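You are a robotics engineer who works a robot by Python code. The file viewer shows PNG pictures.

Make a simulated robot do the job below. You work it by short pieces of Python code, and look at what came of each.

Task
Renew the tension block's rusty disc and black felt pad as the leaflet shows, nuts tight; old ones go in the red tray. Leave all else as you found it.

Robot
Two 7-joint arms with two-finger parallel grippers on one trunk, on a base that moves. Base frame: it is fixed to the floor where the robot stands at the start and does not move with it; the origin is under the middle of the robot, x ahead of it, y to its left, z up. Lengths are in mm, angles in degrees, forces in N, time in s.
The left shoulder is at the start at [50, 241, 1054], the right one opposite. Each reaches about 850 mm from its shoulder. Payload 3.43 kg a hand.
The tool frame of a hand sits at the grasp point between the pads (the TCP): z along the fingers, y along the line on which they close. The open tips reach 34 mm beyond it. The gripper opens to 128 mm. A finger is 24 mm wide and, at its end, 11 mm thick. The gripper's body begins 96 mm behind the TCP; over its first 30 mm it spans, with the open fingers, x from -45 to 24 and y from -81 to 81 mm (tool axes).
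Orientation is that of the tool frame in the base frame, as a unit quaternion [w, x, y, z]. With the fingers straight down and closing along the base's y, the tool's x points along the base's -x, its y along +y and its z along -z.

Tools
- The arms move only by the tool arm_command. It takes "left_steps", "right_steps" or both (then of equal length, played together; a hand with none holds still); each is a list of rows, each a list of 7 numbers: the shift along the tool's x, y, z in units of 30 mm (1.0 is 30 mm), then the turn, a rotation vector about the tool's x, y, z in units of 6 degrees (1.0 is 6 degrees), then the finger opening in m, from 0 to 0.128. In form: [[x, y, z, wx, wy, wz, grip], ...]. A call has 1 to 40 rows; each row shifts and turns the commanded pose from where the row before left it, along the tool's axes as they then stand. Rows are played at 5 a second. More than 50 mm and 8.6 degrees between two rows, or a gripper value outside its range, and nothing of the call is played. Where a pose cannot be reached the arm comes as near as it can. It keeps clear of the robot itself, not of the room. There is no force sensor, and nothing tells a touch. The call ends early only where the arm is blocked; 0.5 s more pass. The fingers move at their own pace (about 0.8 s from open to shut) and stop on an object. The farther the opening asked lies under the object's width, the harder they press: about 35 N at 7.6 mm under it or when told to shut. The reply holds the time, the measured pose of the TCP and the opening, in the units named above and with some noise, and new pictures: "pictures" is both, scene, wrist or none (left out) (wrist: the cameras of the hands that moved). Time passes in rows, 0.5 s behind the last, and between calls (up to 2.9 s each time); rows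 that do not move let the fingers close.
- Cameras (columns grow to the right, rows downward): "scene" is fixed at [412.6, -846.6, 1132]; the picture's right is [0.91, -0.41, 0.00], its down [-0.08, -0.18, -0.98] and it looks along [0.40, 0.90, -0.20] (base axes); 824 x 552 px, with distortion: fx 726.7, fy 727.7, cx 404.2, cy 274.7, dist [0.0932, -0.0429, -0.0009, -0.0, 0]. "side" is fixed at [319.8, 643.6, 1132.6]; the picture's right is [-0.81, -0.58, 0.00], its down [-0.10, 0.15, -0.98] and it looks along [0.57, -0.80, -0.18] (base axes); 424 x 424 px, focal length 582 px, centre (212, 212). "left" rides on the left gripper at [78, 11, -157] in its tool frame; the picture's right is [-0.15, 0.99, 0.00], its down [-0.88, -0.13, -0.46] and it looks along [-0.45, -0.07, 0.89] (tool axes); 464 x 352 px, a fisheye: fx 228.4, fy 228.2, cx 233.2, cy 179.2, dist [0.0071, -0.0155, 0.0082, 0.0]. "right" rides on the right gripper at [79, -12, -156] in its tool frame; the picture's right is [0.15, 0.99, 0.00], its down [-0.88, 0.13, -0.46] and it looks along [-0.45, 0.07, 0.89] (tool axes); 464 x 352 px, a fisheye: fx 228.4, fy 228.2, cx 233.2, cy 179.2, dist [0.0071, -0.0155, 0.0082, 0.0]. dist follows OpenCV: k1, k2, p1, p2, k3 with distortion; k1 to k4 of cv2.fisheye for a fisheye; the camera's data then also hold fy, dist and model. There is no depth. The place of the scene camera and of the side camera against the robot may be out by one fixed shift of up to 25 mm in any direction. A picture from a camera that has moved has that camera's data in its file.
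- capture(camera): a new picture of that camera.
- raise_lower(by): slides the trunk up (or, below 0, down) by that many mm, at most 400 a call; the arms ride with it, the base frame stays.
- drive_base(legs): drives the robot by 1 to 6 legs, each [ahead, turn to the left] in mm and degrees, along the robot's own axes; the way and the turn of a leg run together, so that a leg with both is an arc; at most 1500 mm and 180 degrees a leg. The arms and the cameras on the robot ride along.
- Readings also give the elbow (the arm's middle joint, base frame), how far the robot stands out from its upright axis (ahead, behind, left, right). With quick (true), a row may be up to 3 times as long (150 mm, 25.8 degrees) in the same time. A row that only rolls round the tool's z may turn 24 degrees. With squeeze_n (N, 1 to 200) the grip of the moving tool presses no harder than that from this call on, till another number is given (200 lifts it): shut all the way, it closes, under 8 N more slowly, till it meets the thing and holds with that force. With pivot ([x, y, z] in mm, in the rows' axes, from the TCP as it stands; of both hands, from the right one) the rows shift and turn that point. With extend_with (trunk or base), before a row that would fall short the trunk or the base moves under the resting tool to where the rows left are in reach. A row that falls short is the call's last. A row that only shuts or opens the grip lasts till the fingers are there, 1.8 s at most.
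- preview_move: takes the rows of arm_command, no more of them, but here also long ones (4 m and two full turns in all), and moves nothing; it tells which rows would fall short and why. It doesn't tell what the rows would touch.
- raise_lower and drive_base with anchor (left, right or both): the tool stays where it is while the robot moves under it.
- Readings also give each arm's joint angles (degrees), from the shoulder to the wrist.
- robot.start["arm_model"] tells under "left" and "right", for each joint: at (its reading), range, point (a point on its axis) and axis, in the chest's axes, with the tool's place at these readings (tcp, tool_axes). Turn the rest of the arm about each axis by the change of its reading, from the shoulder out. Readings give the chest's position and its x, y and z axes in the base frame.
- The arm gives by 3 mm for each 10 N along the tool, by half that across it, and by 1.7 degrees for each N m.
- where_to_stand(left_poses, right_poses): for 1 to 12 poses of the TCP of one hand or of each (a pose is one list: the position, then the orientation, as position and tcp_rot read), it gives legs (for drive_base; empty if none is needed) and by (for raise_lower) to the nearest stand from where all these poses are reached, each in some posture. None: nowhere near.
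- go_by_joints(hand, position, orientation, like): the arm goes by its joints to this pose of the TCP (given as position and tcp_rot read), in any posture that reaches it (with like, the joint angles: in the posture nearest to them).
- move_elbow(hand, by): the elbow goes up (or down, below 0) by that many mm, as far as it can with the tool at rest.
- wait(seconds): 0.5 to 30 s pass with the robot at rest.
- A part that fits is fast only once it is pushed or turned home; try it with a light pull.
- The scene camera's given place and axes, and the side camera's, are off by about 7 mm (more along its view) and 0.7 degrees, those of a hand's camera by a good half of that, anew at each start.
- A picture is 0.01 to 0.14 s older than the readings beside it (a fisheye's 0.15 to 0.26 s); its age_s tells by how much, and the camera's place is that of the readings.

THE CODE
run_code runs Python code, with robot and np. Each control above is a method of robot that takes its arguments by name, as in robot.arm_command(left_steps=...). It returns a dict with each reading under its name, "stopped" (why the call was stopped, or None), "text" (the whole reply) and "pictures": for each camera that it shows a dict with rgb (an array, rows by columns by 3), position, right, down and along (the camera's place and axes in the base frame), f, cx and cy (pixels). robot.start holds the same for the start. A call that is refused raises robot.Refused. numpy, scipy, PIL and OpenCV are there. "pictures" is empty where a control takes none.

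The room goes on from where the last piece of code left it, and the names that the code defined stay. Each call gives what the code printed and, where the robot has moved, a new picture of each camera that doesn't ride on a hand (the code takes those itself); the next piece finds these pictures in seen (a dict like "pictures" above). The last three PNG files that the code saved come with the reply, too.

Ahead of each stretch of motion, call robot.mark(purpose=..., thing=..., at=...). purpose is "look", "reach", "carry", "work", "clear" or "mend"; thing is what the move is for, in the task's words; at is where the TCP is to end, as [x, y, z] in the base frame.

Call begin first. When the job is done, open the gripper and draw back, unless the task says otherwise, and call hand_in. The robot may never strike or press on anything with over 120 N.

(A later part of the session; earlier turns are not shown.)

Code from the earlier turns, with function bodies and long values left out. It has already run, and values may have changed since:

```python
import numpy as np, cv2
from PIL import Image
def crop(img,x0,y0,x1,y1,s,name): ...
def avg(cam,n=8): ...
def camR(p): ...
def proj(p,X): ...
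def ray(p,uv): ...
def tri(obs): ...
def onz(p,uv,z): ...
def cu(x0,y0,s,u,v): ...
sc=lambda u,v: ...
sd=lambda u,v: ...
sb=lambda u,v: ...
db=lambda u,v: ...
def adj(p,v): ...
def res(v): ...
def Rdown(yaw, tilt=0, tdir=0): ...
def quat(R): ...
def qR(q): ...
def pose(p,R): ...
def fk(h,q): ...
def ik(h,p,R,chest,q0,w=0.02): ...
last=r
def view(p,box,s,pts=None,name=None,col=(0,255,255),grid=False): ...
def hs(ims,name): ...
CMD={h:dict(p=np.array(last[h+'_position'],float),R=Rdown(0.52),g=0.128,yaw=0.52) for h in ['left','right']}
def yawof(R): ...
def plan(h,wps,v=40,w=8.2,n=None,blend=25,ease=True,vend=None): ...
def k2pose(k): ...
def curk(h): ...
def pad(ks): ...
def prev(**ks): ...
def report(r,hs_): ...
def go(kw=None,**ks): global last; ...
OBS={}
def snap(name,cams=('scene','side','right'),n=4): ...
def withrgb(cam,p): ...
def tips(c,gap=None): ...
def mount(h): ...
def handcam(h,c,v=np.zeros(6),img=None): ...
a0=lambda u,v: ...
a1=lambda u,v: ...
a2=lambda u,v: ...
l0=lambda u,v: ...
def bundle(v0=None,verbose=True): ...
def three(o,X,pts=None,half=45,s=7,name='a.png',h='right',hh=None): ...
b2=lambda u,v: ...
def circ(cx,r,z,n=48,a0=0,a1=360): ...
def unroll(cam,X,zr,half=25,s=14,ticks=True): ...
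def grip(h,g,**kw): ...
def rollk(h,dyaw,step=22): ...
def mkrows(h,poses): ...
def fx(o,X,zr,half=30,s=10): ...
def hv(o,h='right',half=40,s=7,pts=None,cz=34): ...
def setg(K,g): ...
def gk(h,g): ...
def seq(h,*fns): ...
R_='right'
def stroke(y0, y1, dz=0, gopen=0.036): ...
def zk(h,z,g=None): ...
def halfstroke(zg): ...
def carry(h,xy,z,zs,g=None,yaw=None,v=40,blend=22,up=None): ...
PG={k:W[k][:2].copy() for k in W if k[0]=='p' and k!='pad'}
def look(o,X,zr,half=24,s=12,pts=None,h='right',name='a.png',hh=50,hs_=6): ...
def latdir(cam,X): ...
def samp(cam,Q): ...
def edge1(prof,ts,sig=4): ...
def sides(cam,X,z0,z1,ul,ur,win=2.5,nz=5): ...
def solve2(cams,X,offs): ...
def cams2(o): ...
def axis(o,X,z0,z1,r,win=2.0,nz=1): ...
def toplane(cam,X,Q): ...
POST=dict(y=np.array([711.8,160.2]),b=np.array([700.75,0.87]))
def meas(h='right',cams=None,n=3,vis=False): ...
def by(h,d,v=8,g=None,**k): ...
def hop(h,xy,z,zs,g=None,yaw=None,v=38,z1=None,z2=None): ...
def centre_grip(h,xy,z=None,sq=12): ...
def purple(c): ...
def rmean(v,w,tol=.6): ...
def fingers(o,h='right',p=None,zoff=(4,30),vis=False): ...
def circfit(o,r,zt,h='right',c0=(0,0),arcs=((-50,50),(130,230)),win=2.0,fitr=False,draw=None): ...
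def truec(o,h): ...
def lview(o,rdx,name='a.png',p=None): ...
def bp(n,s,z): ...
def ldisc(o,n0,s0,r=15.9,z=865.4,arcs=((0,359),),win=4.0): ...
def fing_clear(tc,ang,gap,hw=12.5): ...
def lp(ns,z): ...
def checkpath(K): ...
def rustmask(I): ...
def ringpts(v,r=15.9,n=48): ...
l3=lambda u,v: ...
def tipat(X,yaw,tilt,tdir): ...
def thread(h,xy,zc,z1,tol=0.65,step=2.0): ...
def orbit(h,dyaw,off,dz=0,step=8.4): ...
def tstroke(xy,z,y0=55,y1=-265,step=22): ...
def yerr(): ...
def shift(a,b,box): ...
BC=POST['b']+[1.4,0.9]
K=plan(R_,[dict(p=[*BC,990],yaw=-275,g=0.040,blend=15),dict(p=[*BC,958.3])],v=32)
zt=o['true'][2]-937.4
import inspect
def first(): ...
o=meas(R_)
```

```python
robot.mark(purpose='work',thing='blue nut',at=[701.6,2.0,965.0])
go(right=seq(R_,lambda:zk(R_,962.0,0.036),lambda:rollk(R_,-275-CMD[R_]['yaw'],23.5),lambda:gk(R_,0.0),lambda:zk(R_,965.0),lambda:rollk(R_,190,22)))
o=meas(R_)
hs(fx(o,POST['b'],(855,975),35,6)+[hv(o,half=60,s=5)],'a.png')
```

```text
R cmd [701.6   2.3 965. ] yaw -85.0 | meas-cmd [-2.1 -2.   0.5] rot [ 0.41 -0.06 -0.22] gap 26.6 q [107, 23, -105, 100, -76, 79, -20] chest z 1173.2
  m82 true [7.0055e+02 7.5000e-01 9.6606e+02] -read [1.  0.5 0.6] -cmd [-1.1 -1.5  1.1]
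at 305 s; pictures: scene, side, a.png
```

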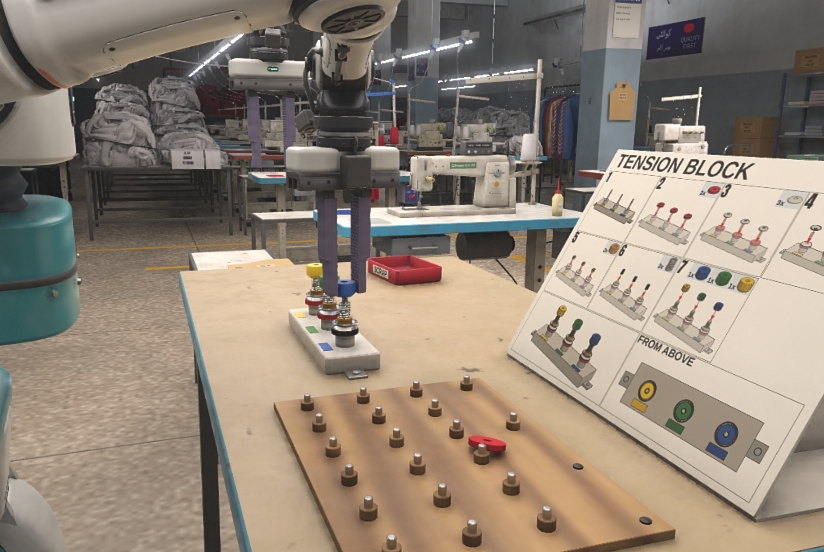

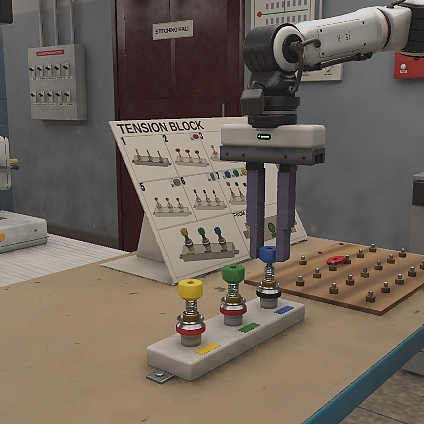

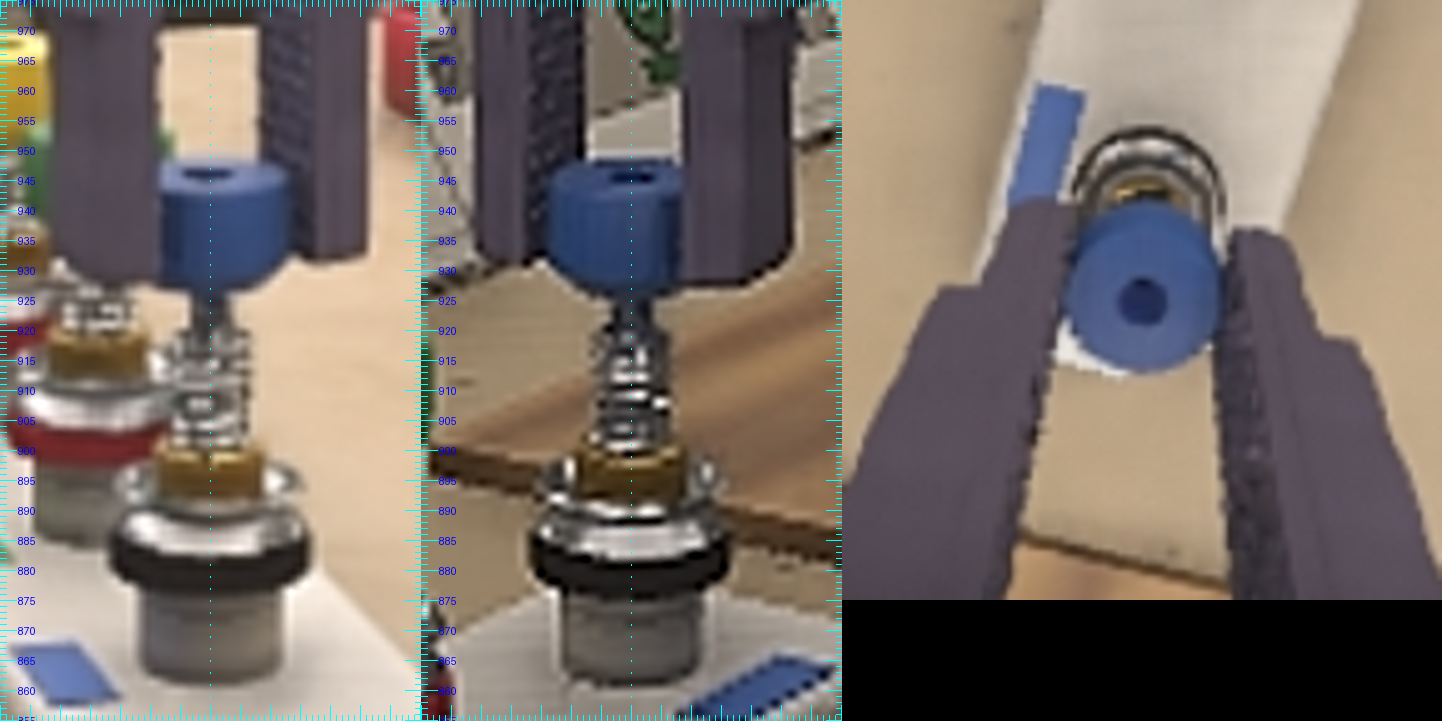

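```python
print(circfit(o,14,20.0,R_,fitr=True), PG['p20'])
tgt=np.array(PG['p20'][:2])+[2.0,0.3]
robot.mark(purpose='carry',thing='blue nut',at=[*tgt,895])
go(right=hop(R_,tgt,908,990,z1=985,z2=950))
o=meas(R_)
hs(fx(o,PG['p20'],(840,920),35,8)+[hv(o,half=60,s=5)],'a.png')
```

```text
(array([1.47, 0.1 ]), 13.33, 0.13) [ 730.35705479 -151.2995732 ]
R cmd [ 732.4 -151.   908. ] yaw -85.0 | meas-cmd [-3.2 -0.3  0. ] rot [ 0.25 -0.07 -0.38] gap 26.6 q [102, 45, -112, 103, -84, 76, -38] chest z 1173.5
  m83 true [ 729.44 -150.34  909.56] -read [0.2 1.  1.6] -cmd [-2.9  0.7  1.6]
at 307 s; pictures: scene, side, a.png
```

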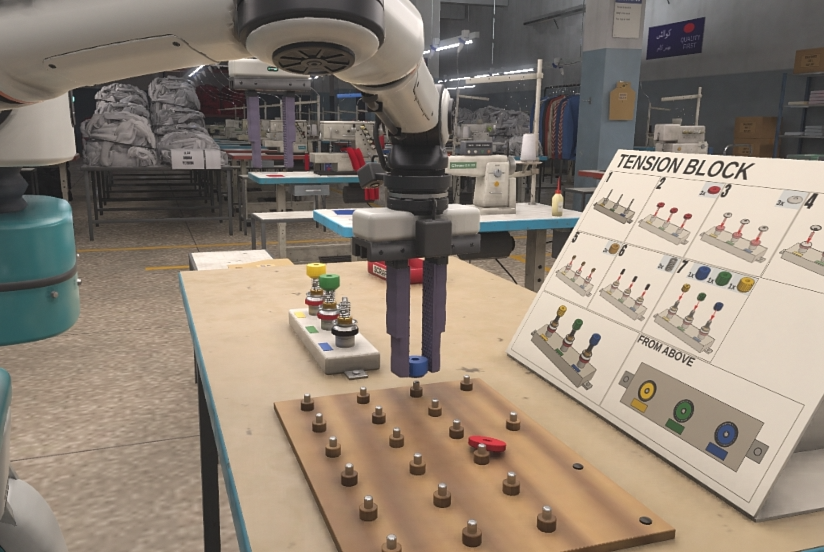

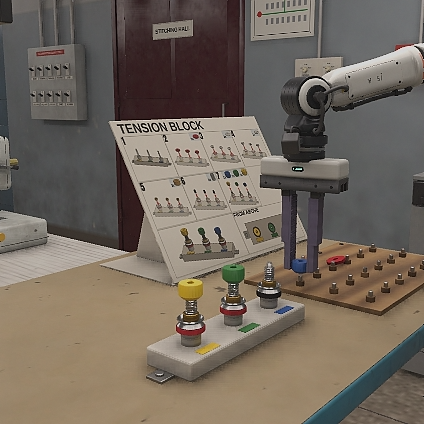

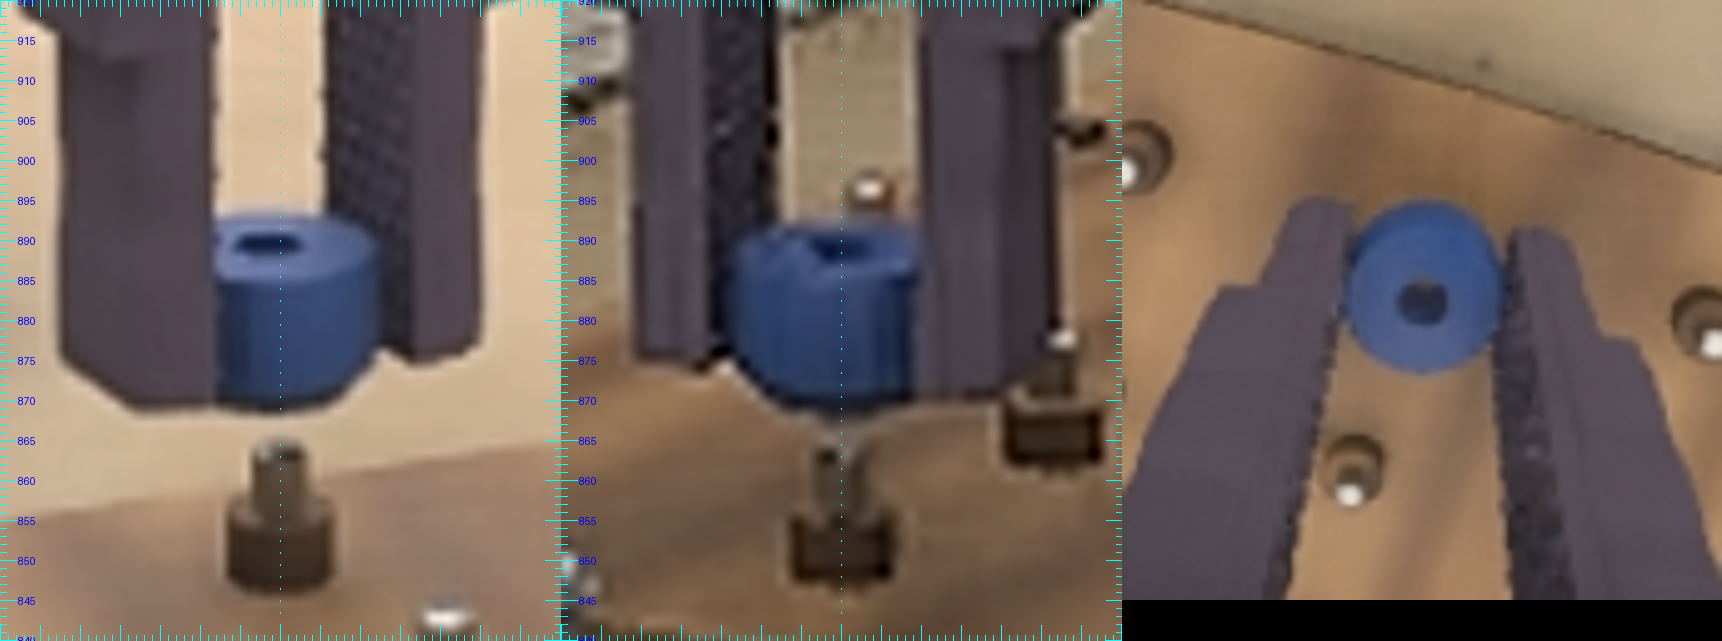

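```python
NUTOFF=np.array([-0.1,0.9])
o=thread(R_,np.array(PG['p20'][:2])-NUTOFF,902.5,894.8)
hs(fx(o,PG['p20'],(840,920),35,8)+[hv(o,half=60,s=5)],'a.png')
```

```text
R cmd [ 733.4 -152.9  905. ] yaw -85.0 | meas-cmd [-4.4 -0.5  1. ] rot [ 0.25 -0.07 -0.38] gap 26.6 q [102, 45, -112, 103, -84, 75, -39] chest z 1173.4
  m84 true [ 730.47 -152.44  906.61] -read [1.5 1.  0.6] -cmd [-2.9  0.4  1.6]
  err [-0.01  0.24]
R cmd [ 733.4 -152.7  893.2] yaw -85.0 | meas-cmd [-4.1 -1.7 -0.2] rot [ 0.25 -0.07 -0.38] gap 26.6 q [101, 45, -112, 102, -85, 74, -38] chest z 1173.4
  m85 true [ 730.71 -152.92  894.89] -read [1.4 1.5 1.9] -cmd [-2.6 -0.2  1.7]
at 309 s; pictures: scene, side, a.png
```

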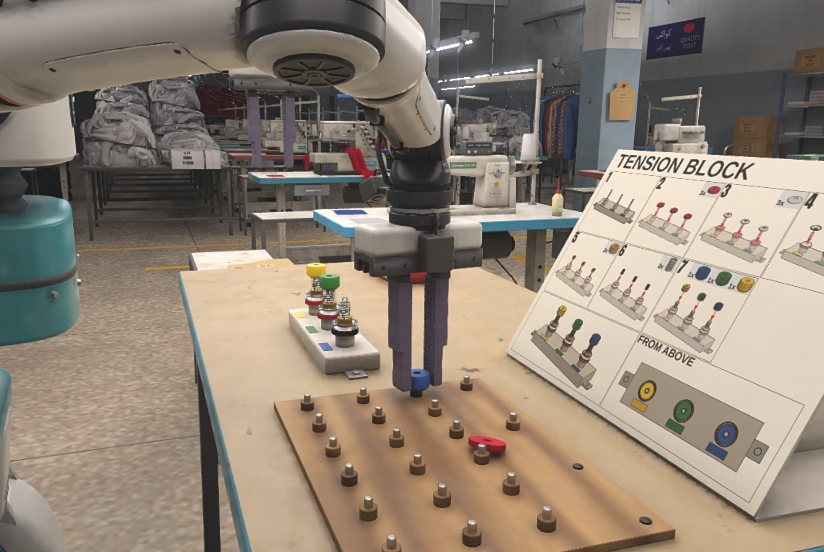

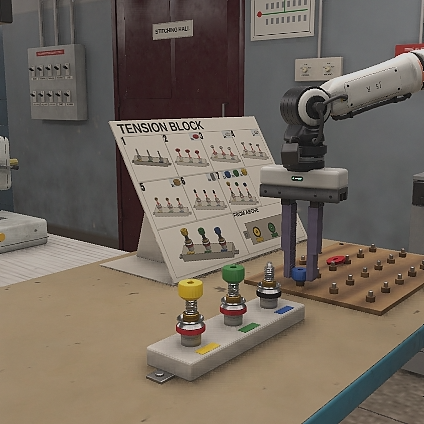

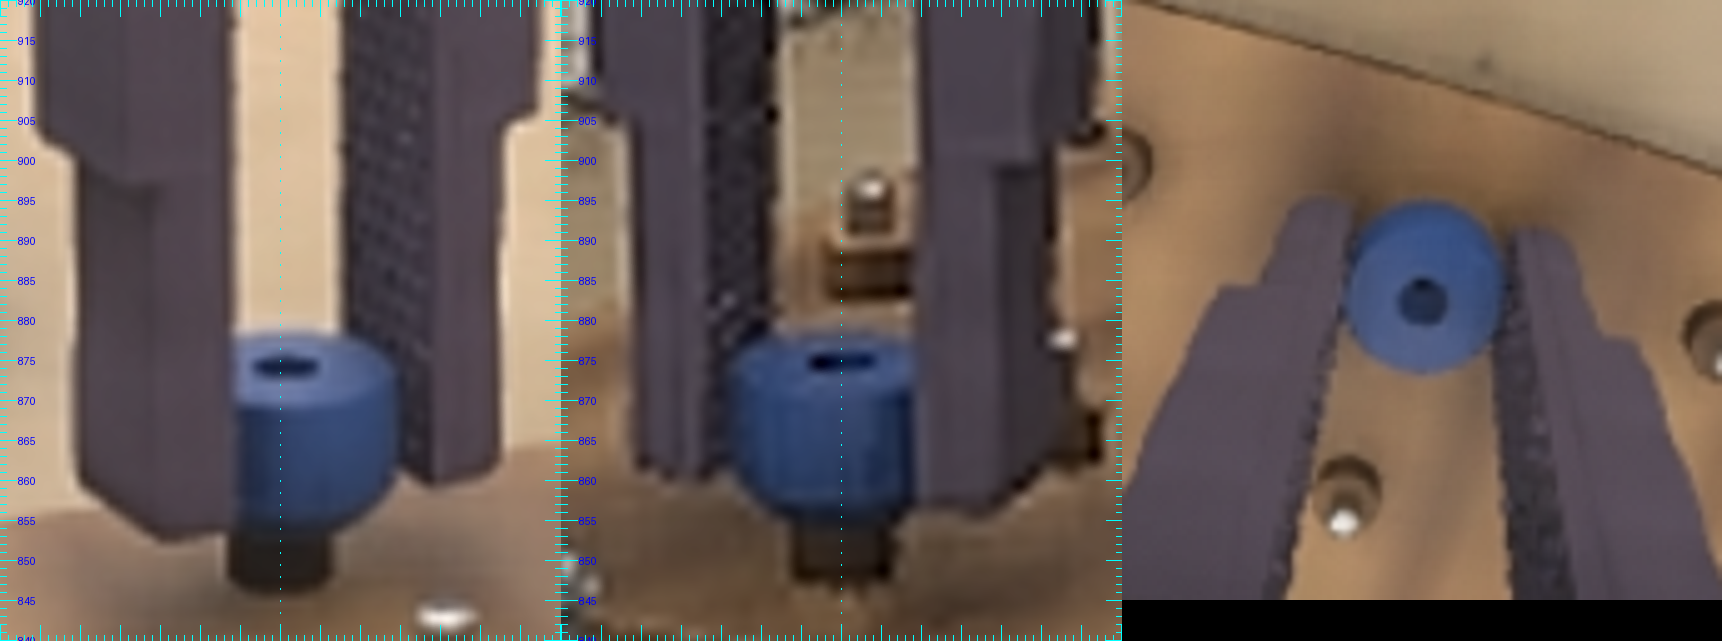

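```python
robot.mark(purpose='clear',thing='blue nut',at=[*CMD[R_]['p'][:2],930])
go(dict(squeeze_n=200),right=gk(R_,0.040))
tgt=np.array(POST['b'][:2])+[1.2,1.3]
robot.mark(purpose='reach',thing='spring',at=[*tgt,939])
go(right=hop(R_,tgt,939,985,g=0.028,z1=945,z2=985))
o=meas(R_)
hs(fx(o,POST['b'],(870,950),35,8)+[hv(o,half=60,s=5)],'a.png')
```

```text
R cmd [ 733.4 -152.7  893.2] yaw -85.0 | meas-cmd [-4.3 -1.7 -0.6] rot [ 0.17 -0.15 -0.38] gap 40.4 q [101, 45, -112, 102, -86, 74, -38] chest z 1173.4
R cmd [702.    2.2 939. ] yaw -85.0 | meas-cmd [-0.7 -1.4  0.3] rot [ 0.17 -0.15 -0.38] gap 28.7 q [104, 22, -107, 100, -79, 76, -19] chest z 1176.0
  m86 true [700.65   1.34 939.51] -read [-0.6  0.5  0.2] -cmd [-1.3 -0.8  0.5]
at 312 s; pictures: scene, side, a.png
```

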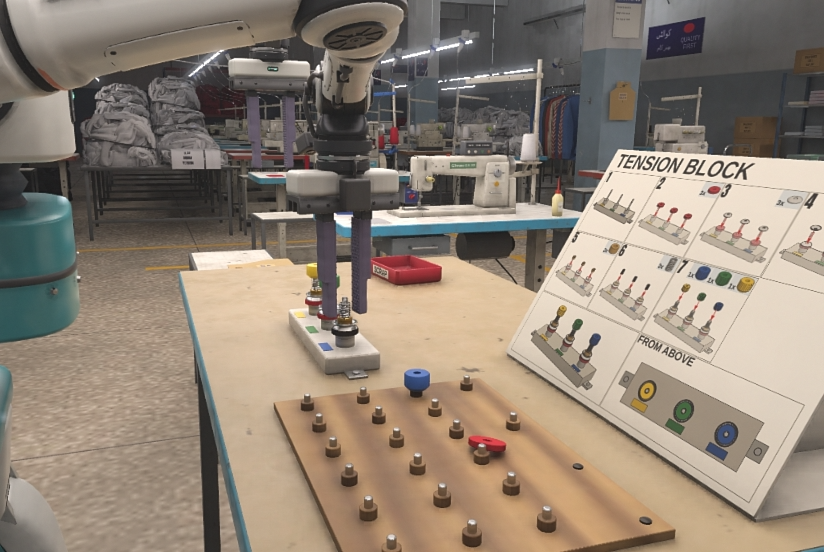

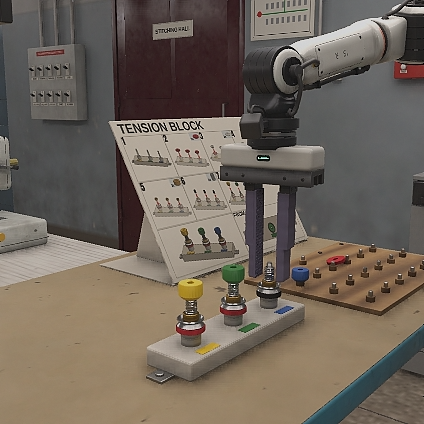

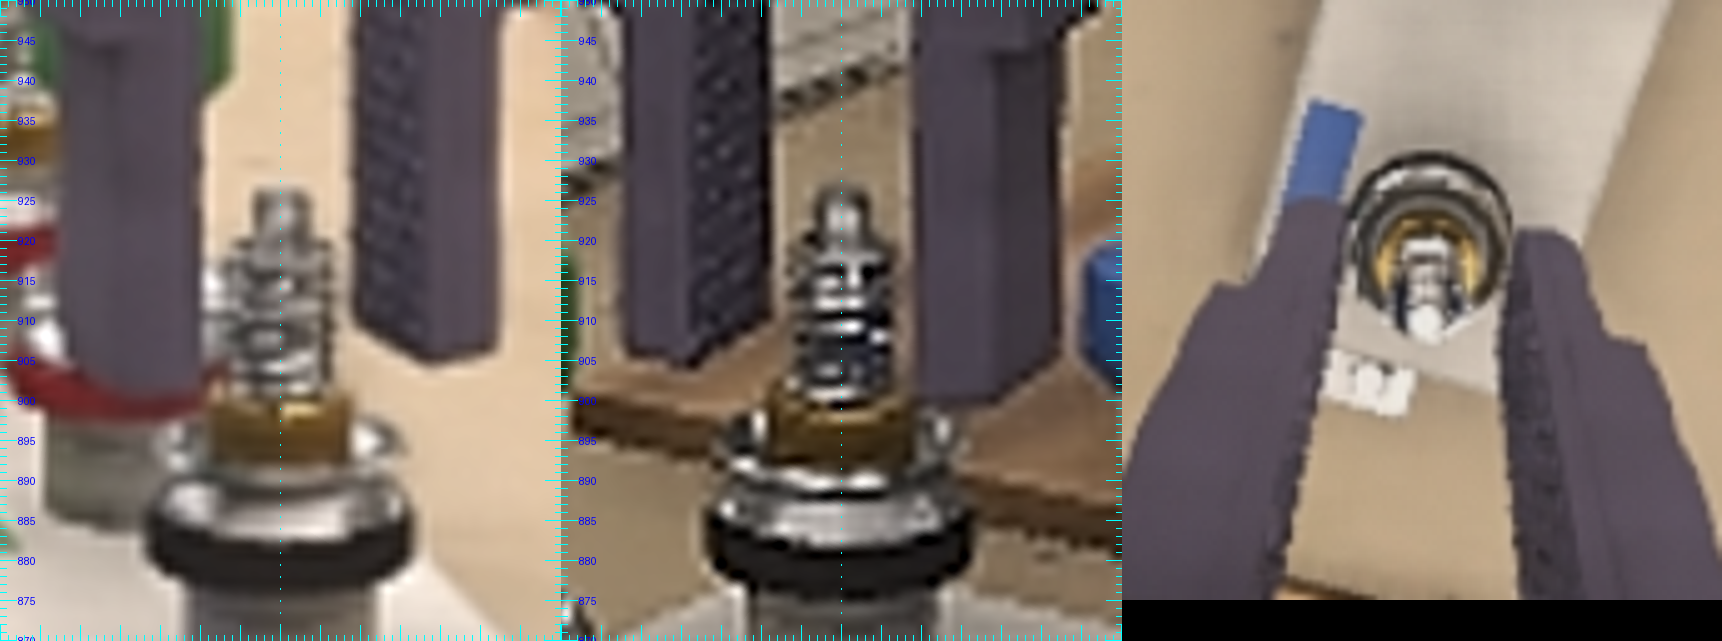

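```python
tgt=np.array(PG['p10'][:2])+[2.5,0.3]
robot.mark(purpose='carry',thing='spring',at=[*tgt,894])
go(dict(squeeze_n=10),right=gk(R_,0.0))
go(right=seq(R_,lambda:by(R_,[0,0,27],v=7),lambda:hop(R_,tgt,906,985,z1=985,z2=950)))
o=meas(R_)
hs(fx(o,PG['p10'],(840,920),35,8)+[hv(o,half=60,s=5)],'a.png')
hs(fx(o,POST['b'],(870,950),35,6),'b.png')
```

```text
R cmd [702.    2.2 939. ] yaw -85.0 | meas-cmd [-0.6 -1.5  0.1] rot [ 0.25 -0.07 -0.38] gap 13.5 q [104, 22, -107, 100, -79, 76, -19] chest z 1176.0
R cmd [ 673.2 -146.7  906. ] yaw -85.0 | meas-cmd [-2.2 -0.7  0.8] rot [ 0.25 -0.07 -0.38] gap 13.5 q [104, 50, -113, 117, -88, 75, -29] chest z 1175.6
  m87 true [ 671.66 -146.94  907.15] -read [0.7 0.5 0.3] -cmd [-1.5 -0.2  1.1]
at 317 s; pictures: scene, side, a.png, b.png
```

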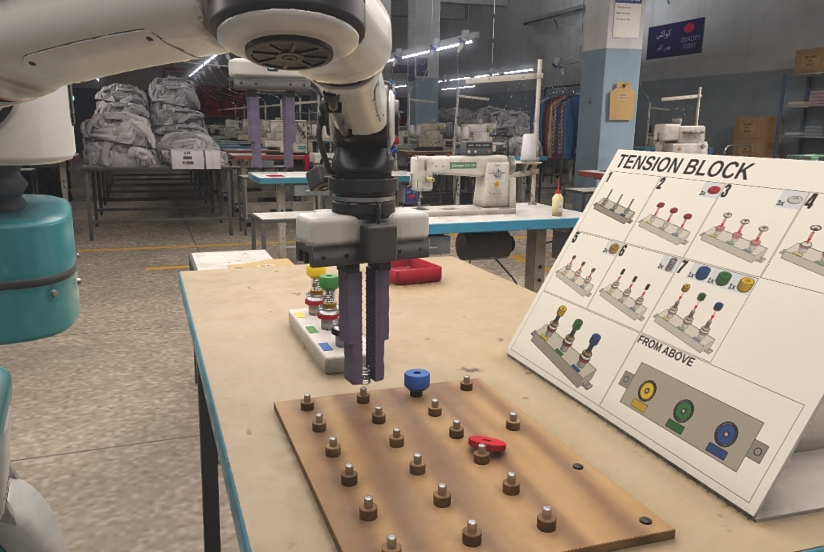

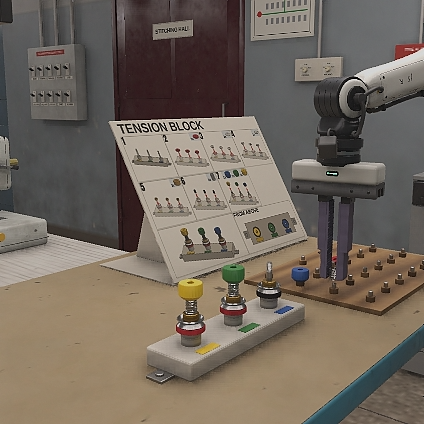

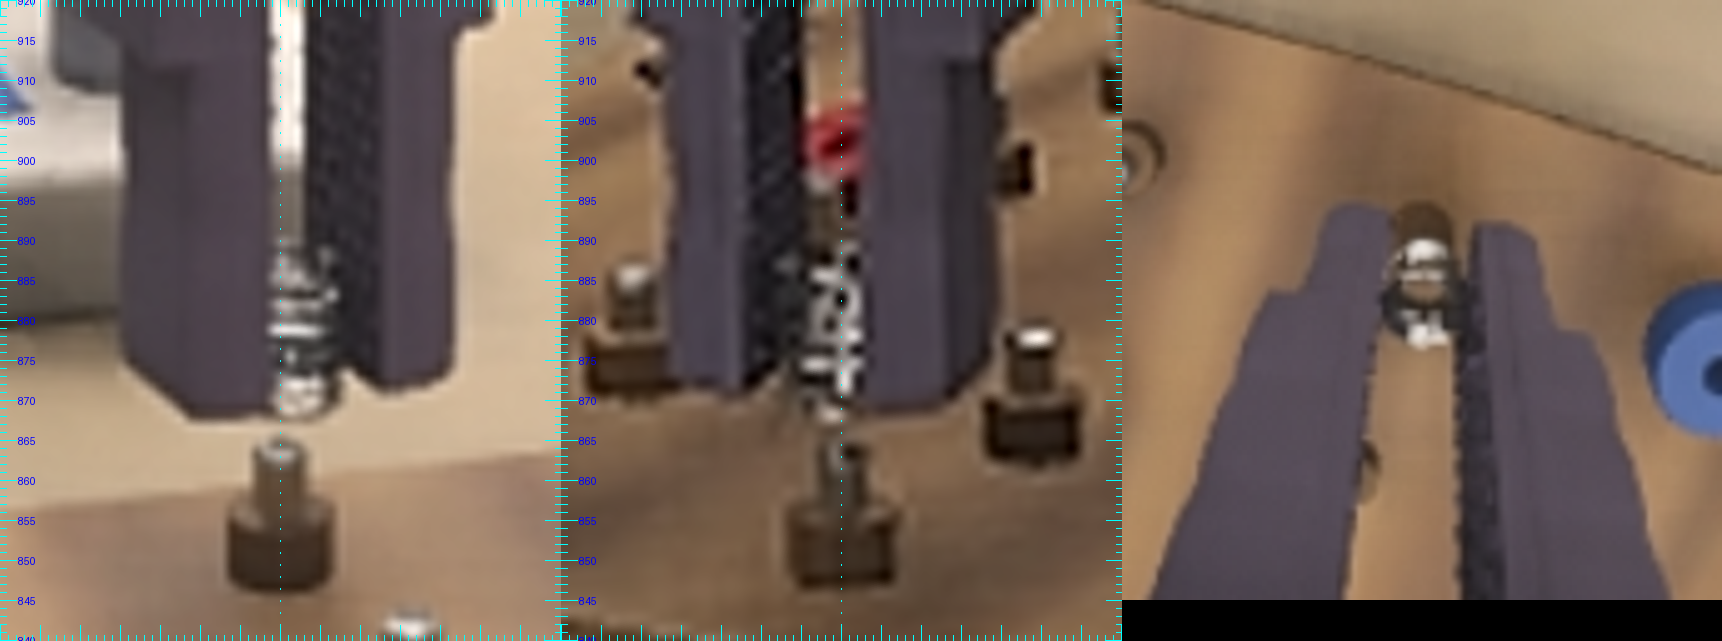

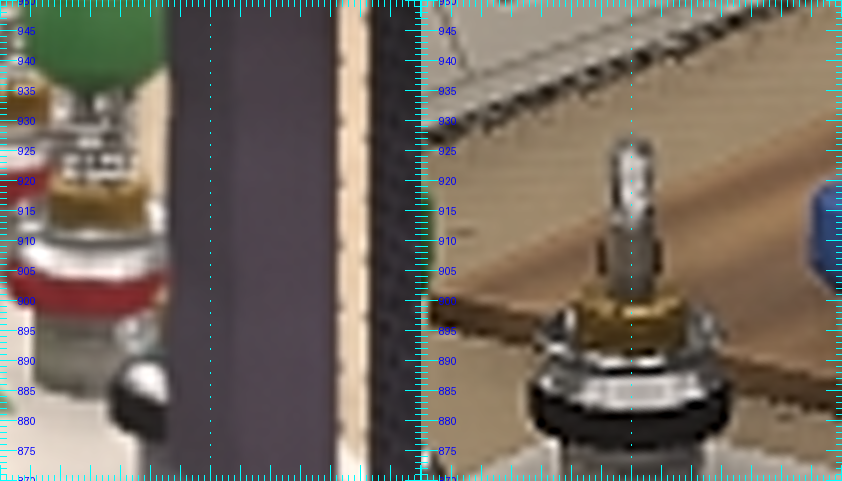

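```python
o=thread(R_,np.array(PG['p10'][:2])+[0,0.3],902.6,894.9)
hs(fx(o,PG['p10'],(840,920),35,8)+[hv(o,half=60,s=5)],'a.png')
```

```text
R cmd [ 672.2 -146.5  903. ] yaw -85.0 | meas-cmd [-2.5 -0.7  1. ] rot [ 0.17 -0.15 -0.38] gap 13.5 q [105, 49, -114, 117, -87, 74, -29] chest z 1173.8
  m88 true [ 671.13 -146.79  904.7 ] -read [1.4 0.4 0.7] -cmd [-1.1 -0.2  1.7]
  err [-0.45  0.05]
R cmd [ 671.9 -146.5  893.2] yaw -85.0 | meas-cmd [-3.3 -1.2  0.6] rot [ 0.25 -0.07 -0.38] gap 13.5 q [104, 49, -115, 117, -89, 73, -29] chest z 1173.8
  m89 true [ 669.96 -146.52  894.35] -read [1.4 1.2 0.5] -cmd [-1.9 -0.   1.1]
at 319 s; pictures: scene, side, a.png
```

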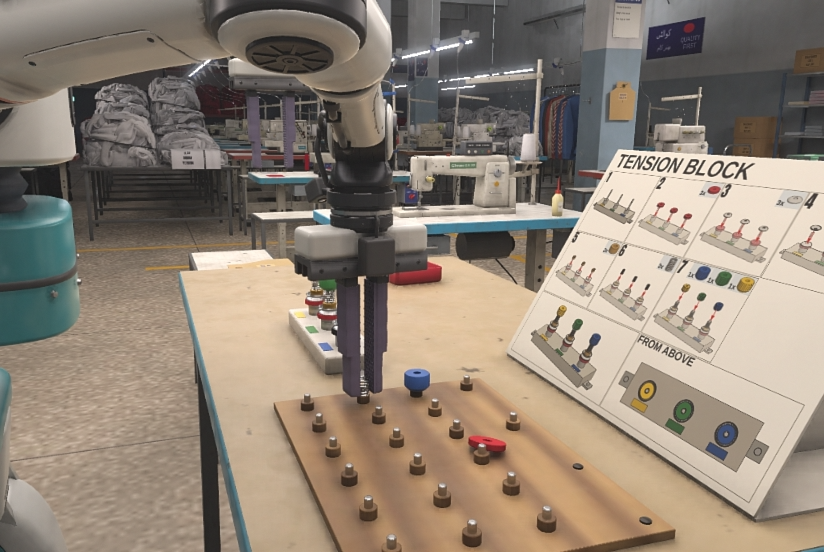

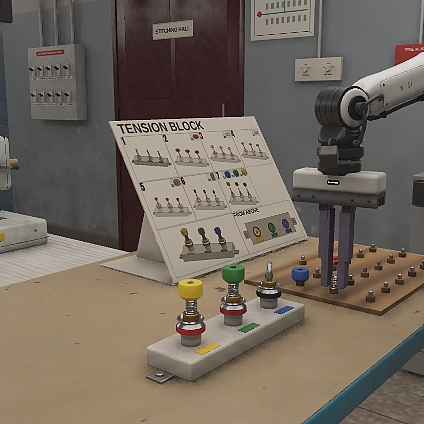

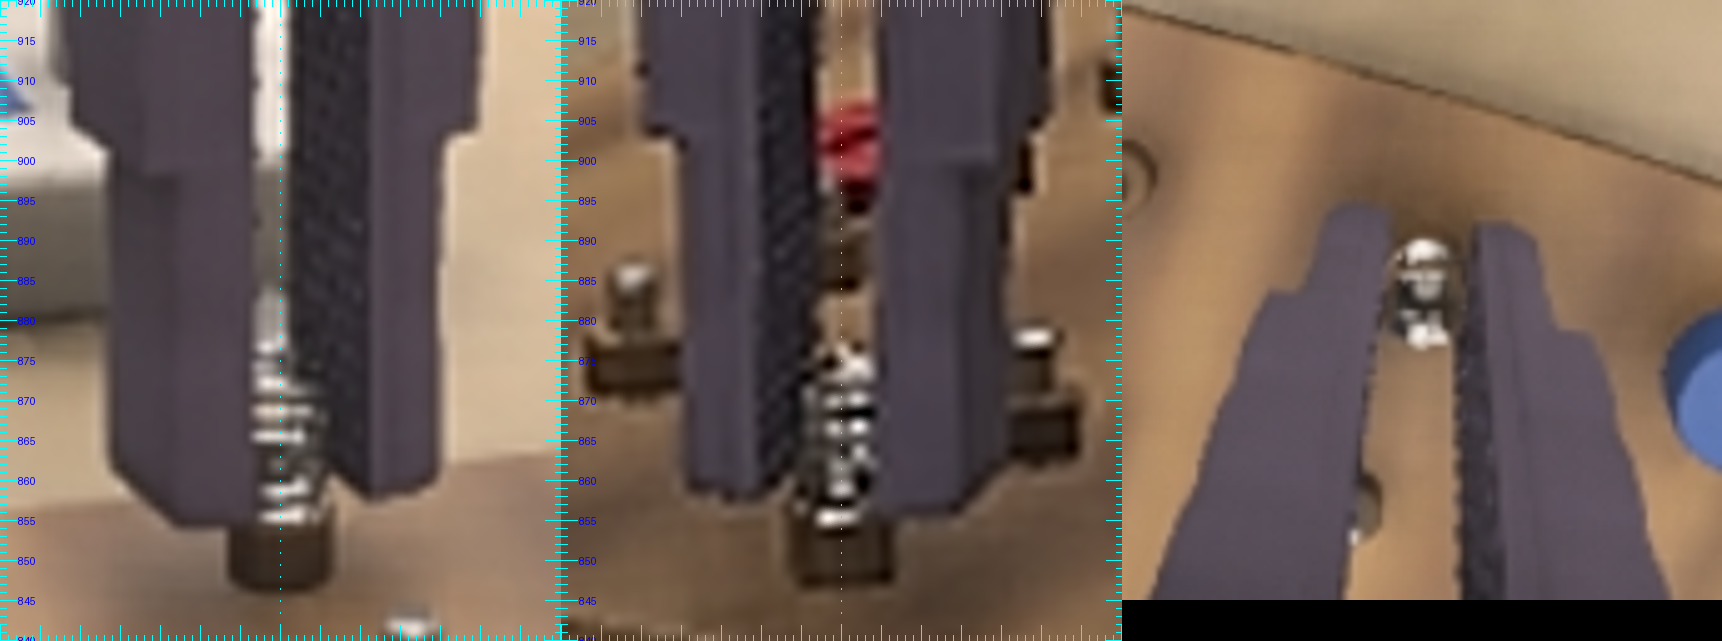

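```python
robot.mark(purpose='clear',thing='spring',at=[*CMD[R_]['p'][:2],930])
go(dict(squeeze_n=200),right=gk(R_,0.028))
tgt=np.array(POST['b'][:2])+[1.3,1.0]
robot.mark(purpose='reach',thing='brass cup',at=[*tgt,931.5])
go(right=hop(R_,tgt,931.5,985,z1=945,z2=985))
o=meas(R_)
hs(fx(o,POST['b'],(870,950),35,8)+[hv(o,half=60,s=5)],'a.png')
```

```text
R cmd [ 671.9 -146.5  893.2] yaw -85.0 | meas-cmd [-3.3 -1.2  0.5] rot [ 0.25 -0.07 -0.38] gap 28.4 q [104, 49, -115, 117, -89, 73, -29] chest z 1173.8
R cmd [702.    1.9 931.5] yaw -85.0 | meas-cmd [-3.4 -1.4 -1.5] rot [ 0.17 -0.15 -0.38] gap 28.4 q [103, 22, -108, 101, -80, 76, -19] chest z 1176.6
  m90 true [6.9901e+02 5.7000e-01 9.3155e+02] -read [0.4 0.1 1.5] -cmd [-3.  -1.3  0. ]
at 322 s; pictures: scene, side, a.png
```

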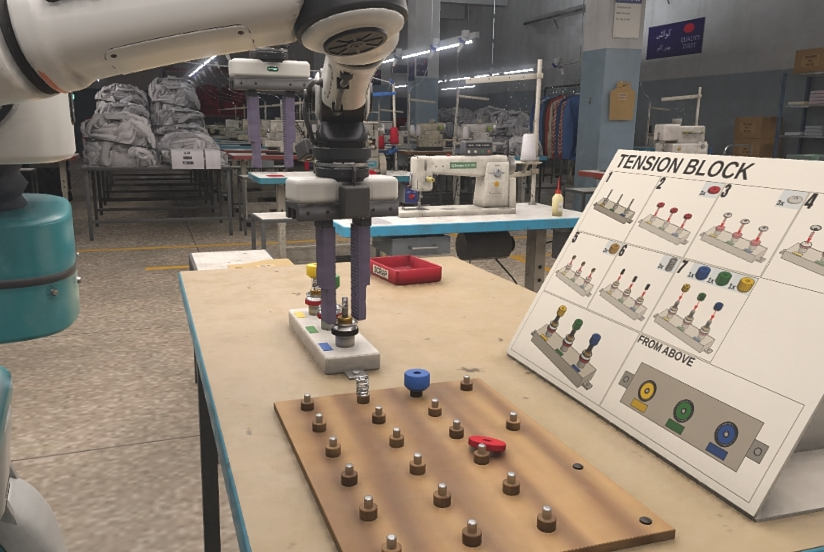

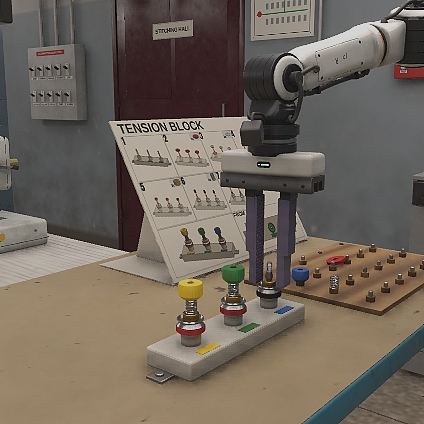

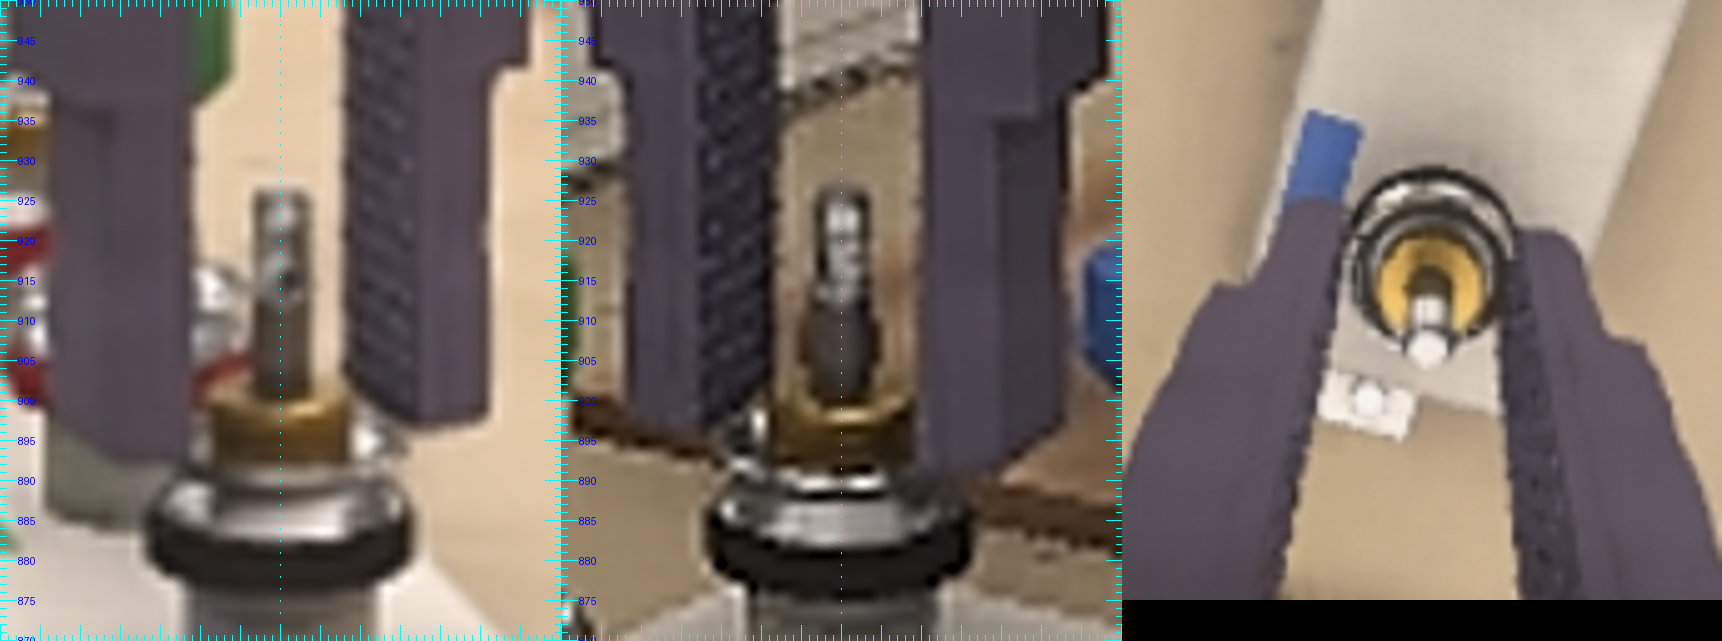

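```python
robot.mark(purpose='reach',thing='brass cup',at=[703.7,2.1,931.5])
centre_grip(R_,POST['b'][:2],None,10)
o=meas(R_)
robot.mark(purpose='carry',thing='brass cup',at=[*(np.array(PG['p21'][:2])+[2.5,0.3]),895])
t=o['true']; d=np.r_[(np.array(POST['b'][:2])-t[:2])*0.7,8.0]
go(right=by(R_,d,v=3))
o=meas(R_)
hs(fx(o,POST['b'],(870,950),35,8)+[hv(o,half=60,s=5)],'a.png')
```

```text
R cmd [703.8   2.2 931.5] yaw -85.0 | meas-cmd [-3.2 -0.7 -0.4] rot [ 0.25 -0.07 -0.38] gap 18.2 q [103, 22, -108, 100, -80, 76, -19] chest z 1176.6
  m91 true [701.32   1.85 931.77] -read [0.7 0.4 0.7] -cmd [-2.5 -0.3  0.3]
R cmd [703.4   1.5 939.5] yaw -85.0 | meas-cmd [-2.5  0.6 -0.5] rot [ 0.15  0.17 -0.38] gap 18.2 q [104, 22, -107, 100, -79, 76, -20] chest z 1176.6
  m92 true [701.41   1.89 939.16] -read [ 0.5 -0.2  0.2] -cmd [-2.   0.4 -0.3]
at 324 s; pictures: scene, side, a.png
```

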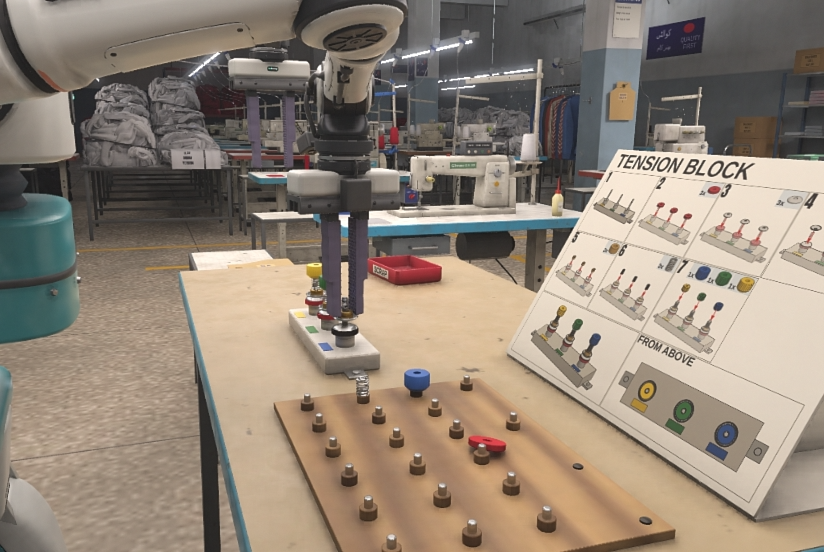

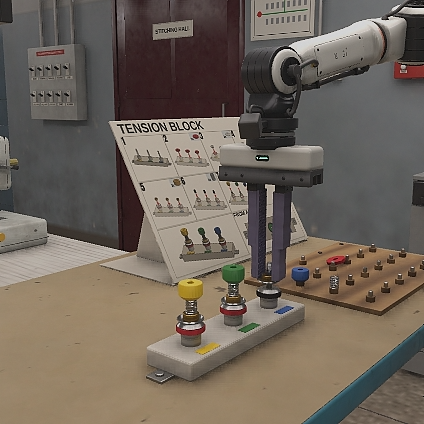

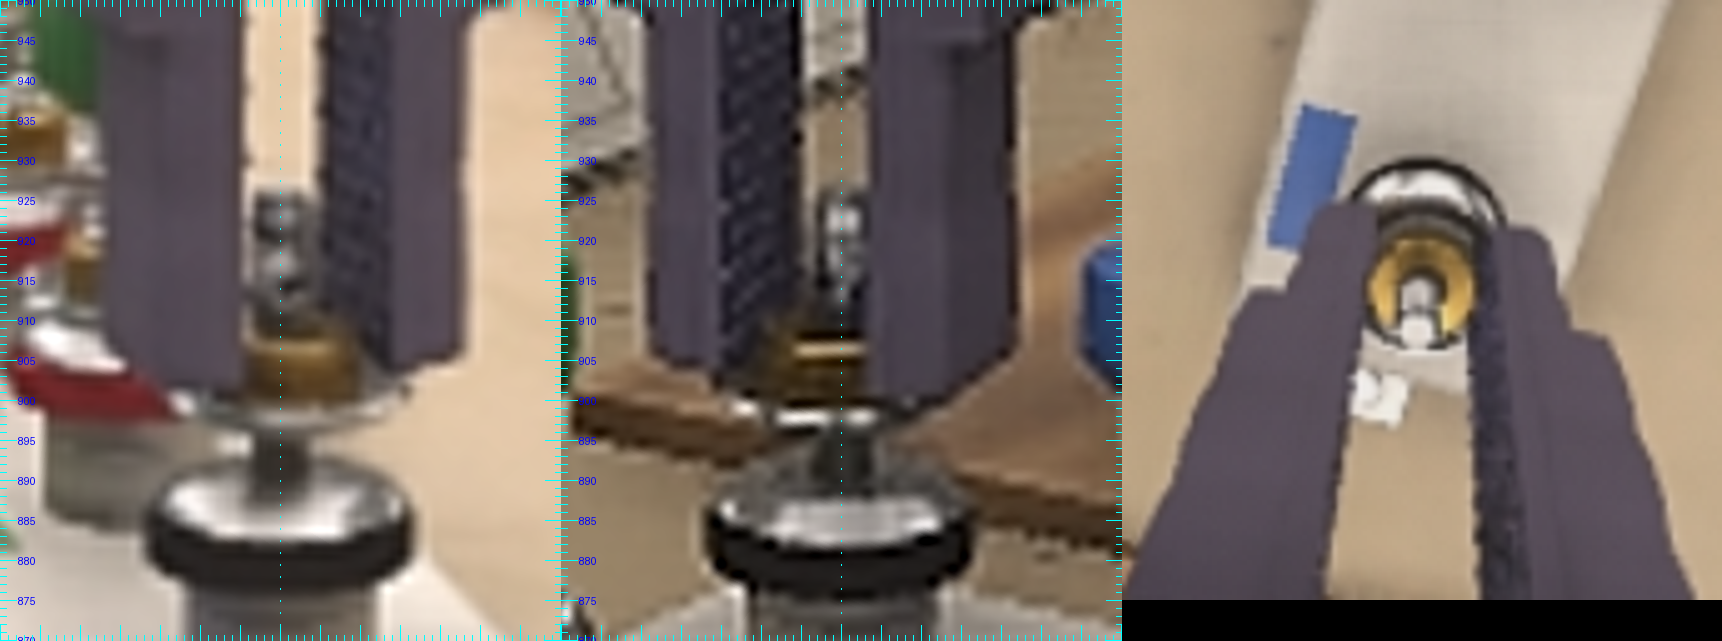

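```python
r=robot.wait(seconds=2.0)
o2=snap('cling',n=8)
hs(fx(OBS['m91'],POST['b'],(875,915),25,12),'a.png')
hs(fx(o2,POST['b'],(875,915),25,12),'b.png')
hs([hv(OBS['m90'],half=30,s=10),hv(OBS['m91'],half=30,s=10),hv(o2,half=30,s=10)],'c.png')
```

```text
at 326 s; pictures: scene, side, a.png, b.png, c.png
```

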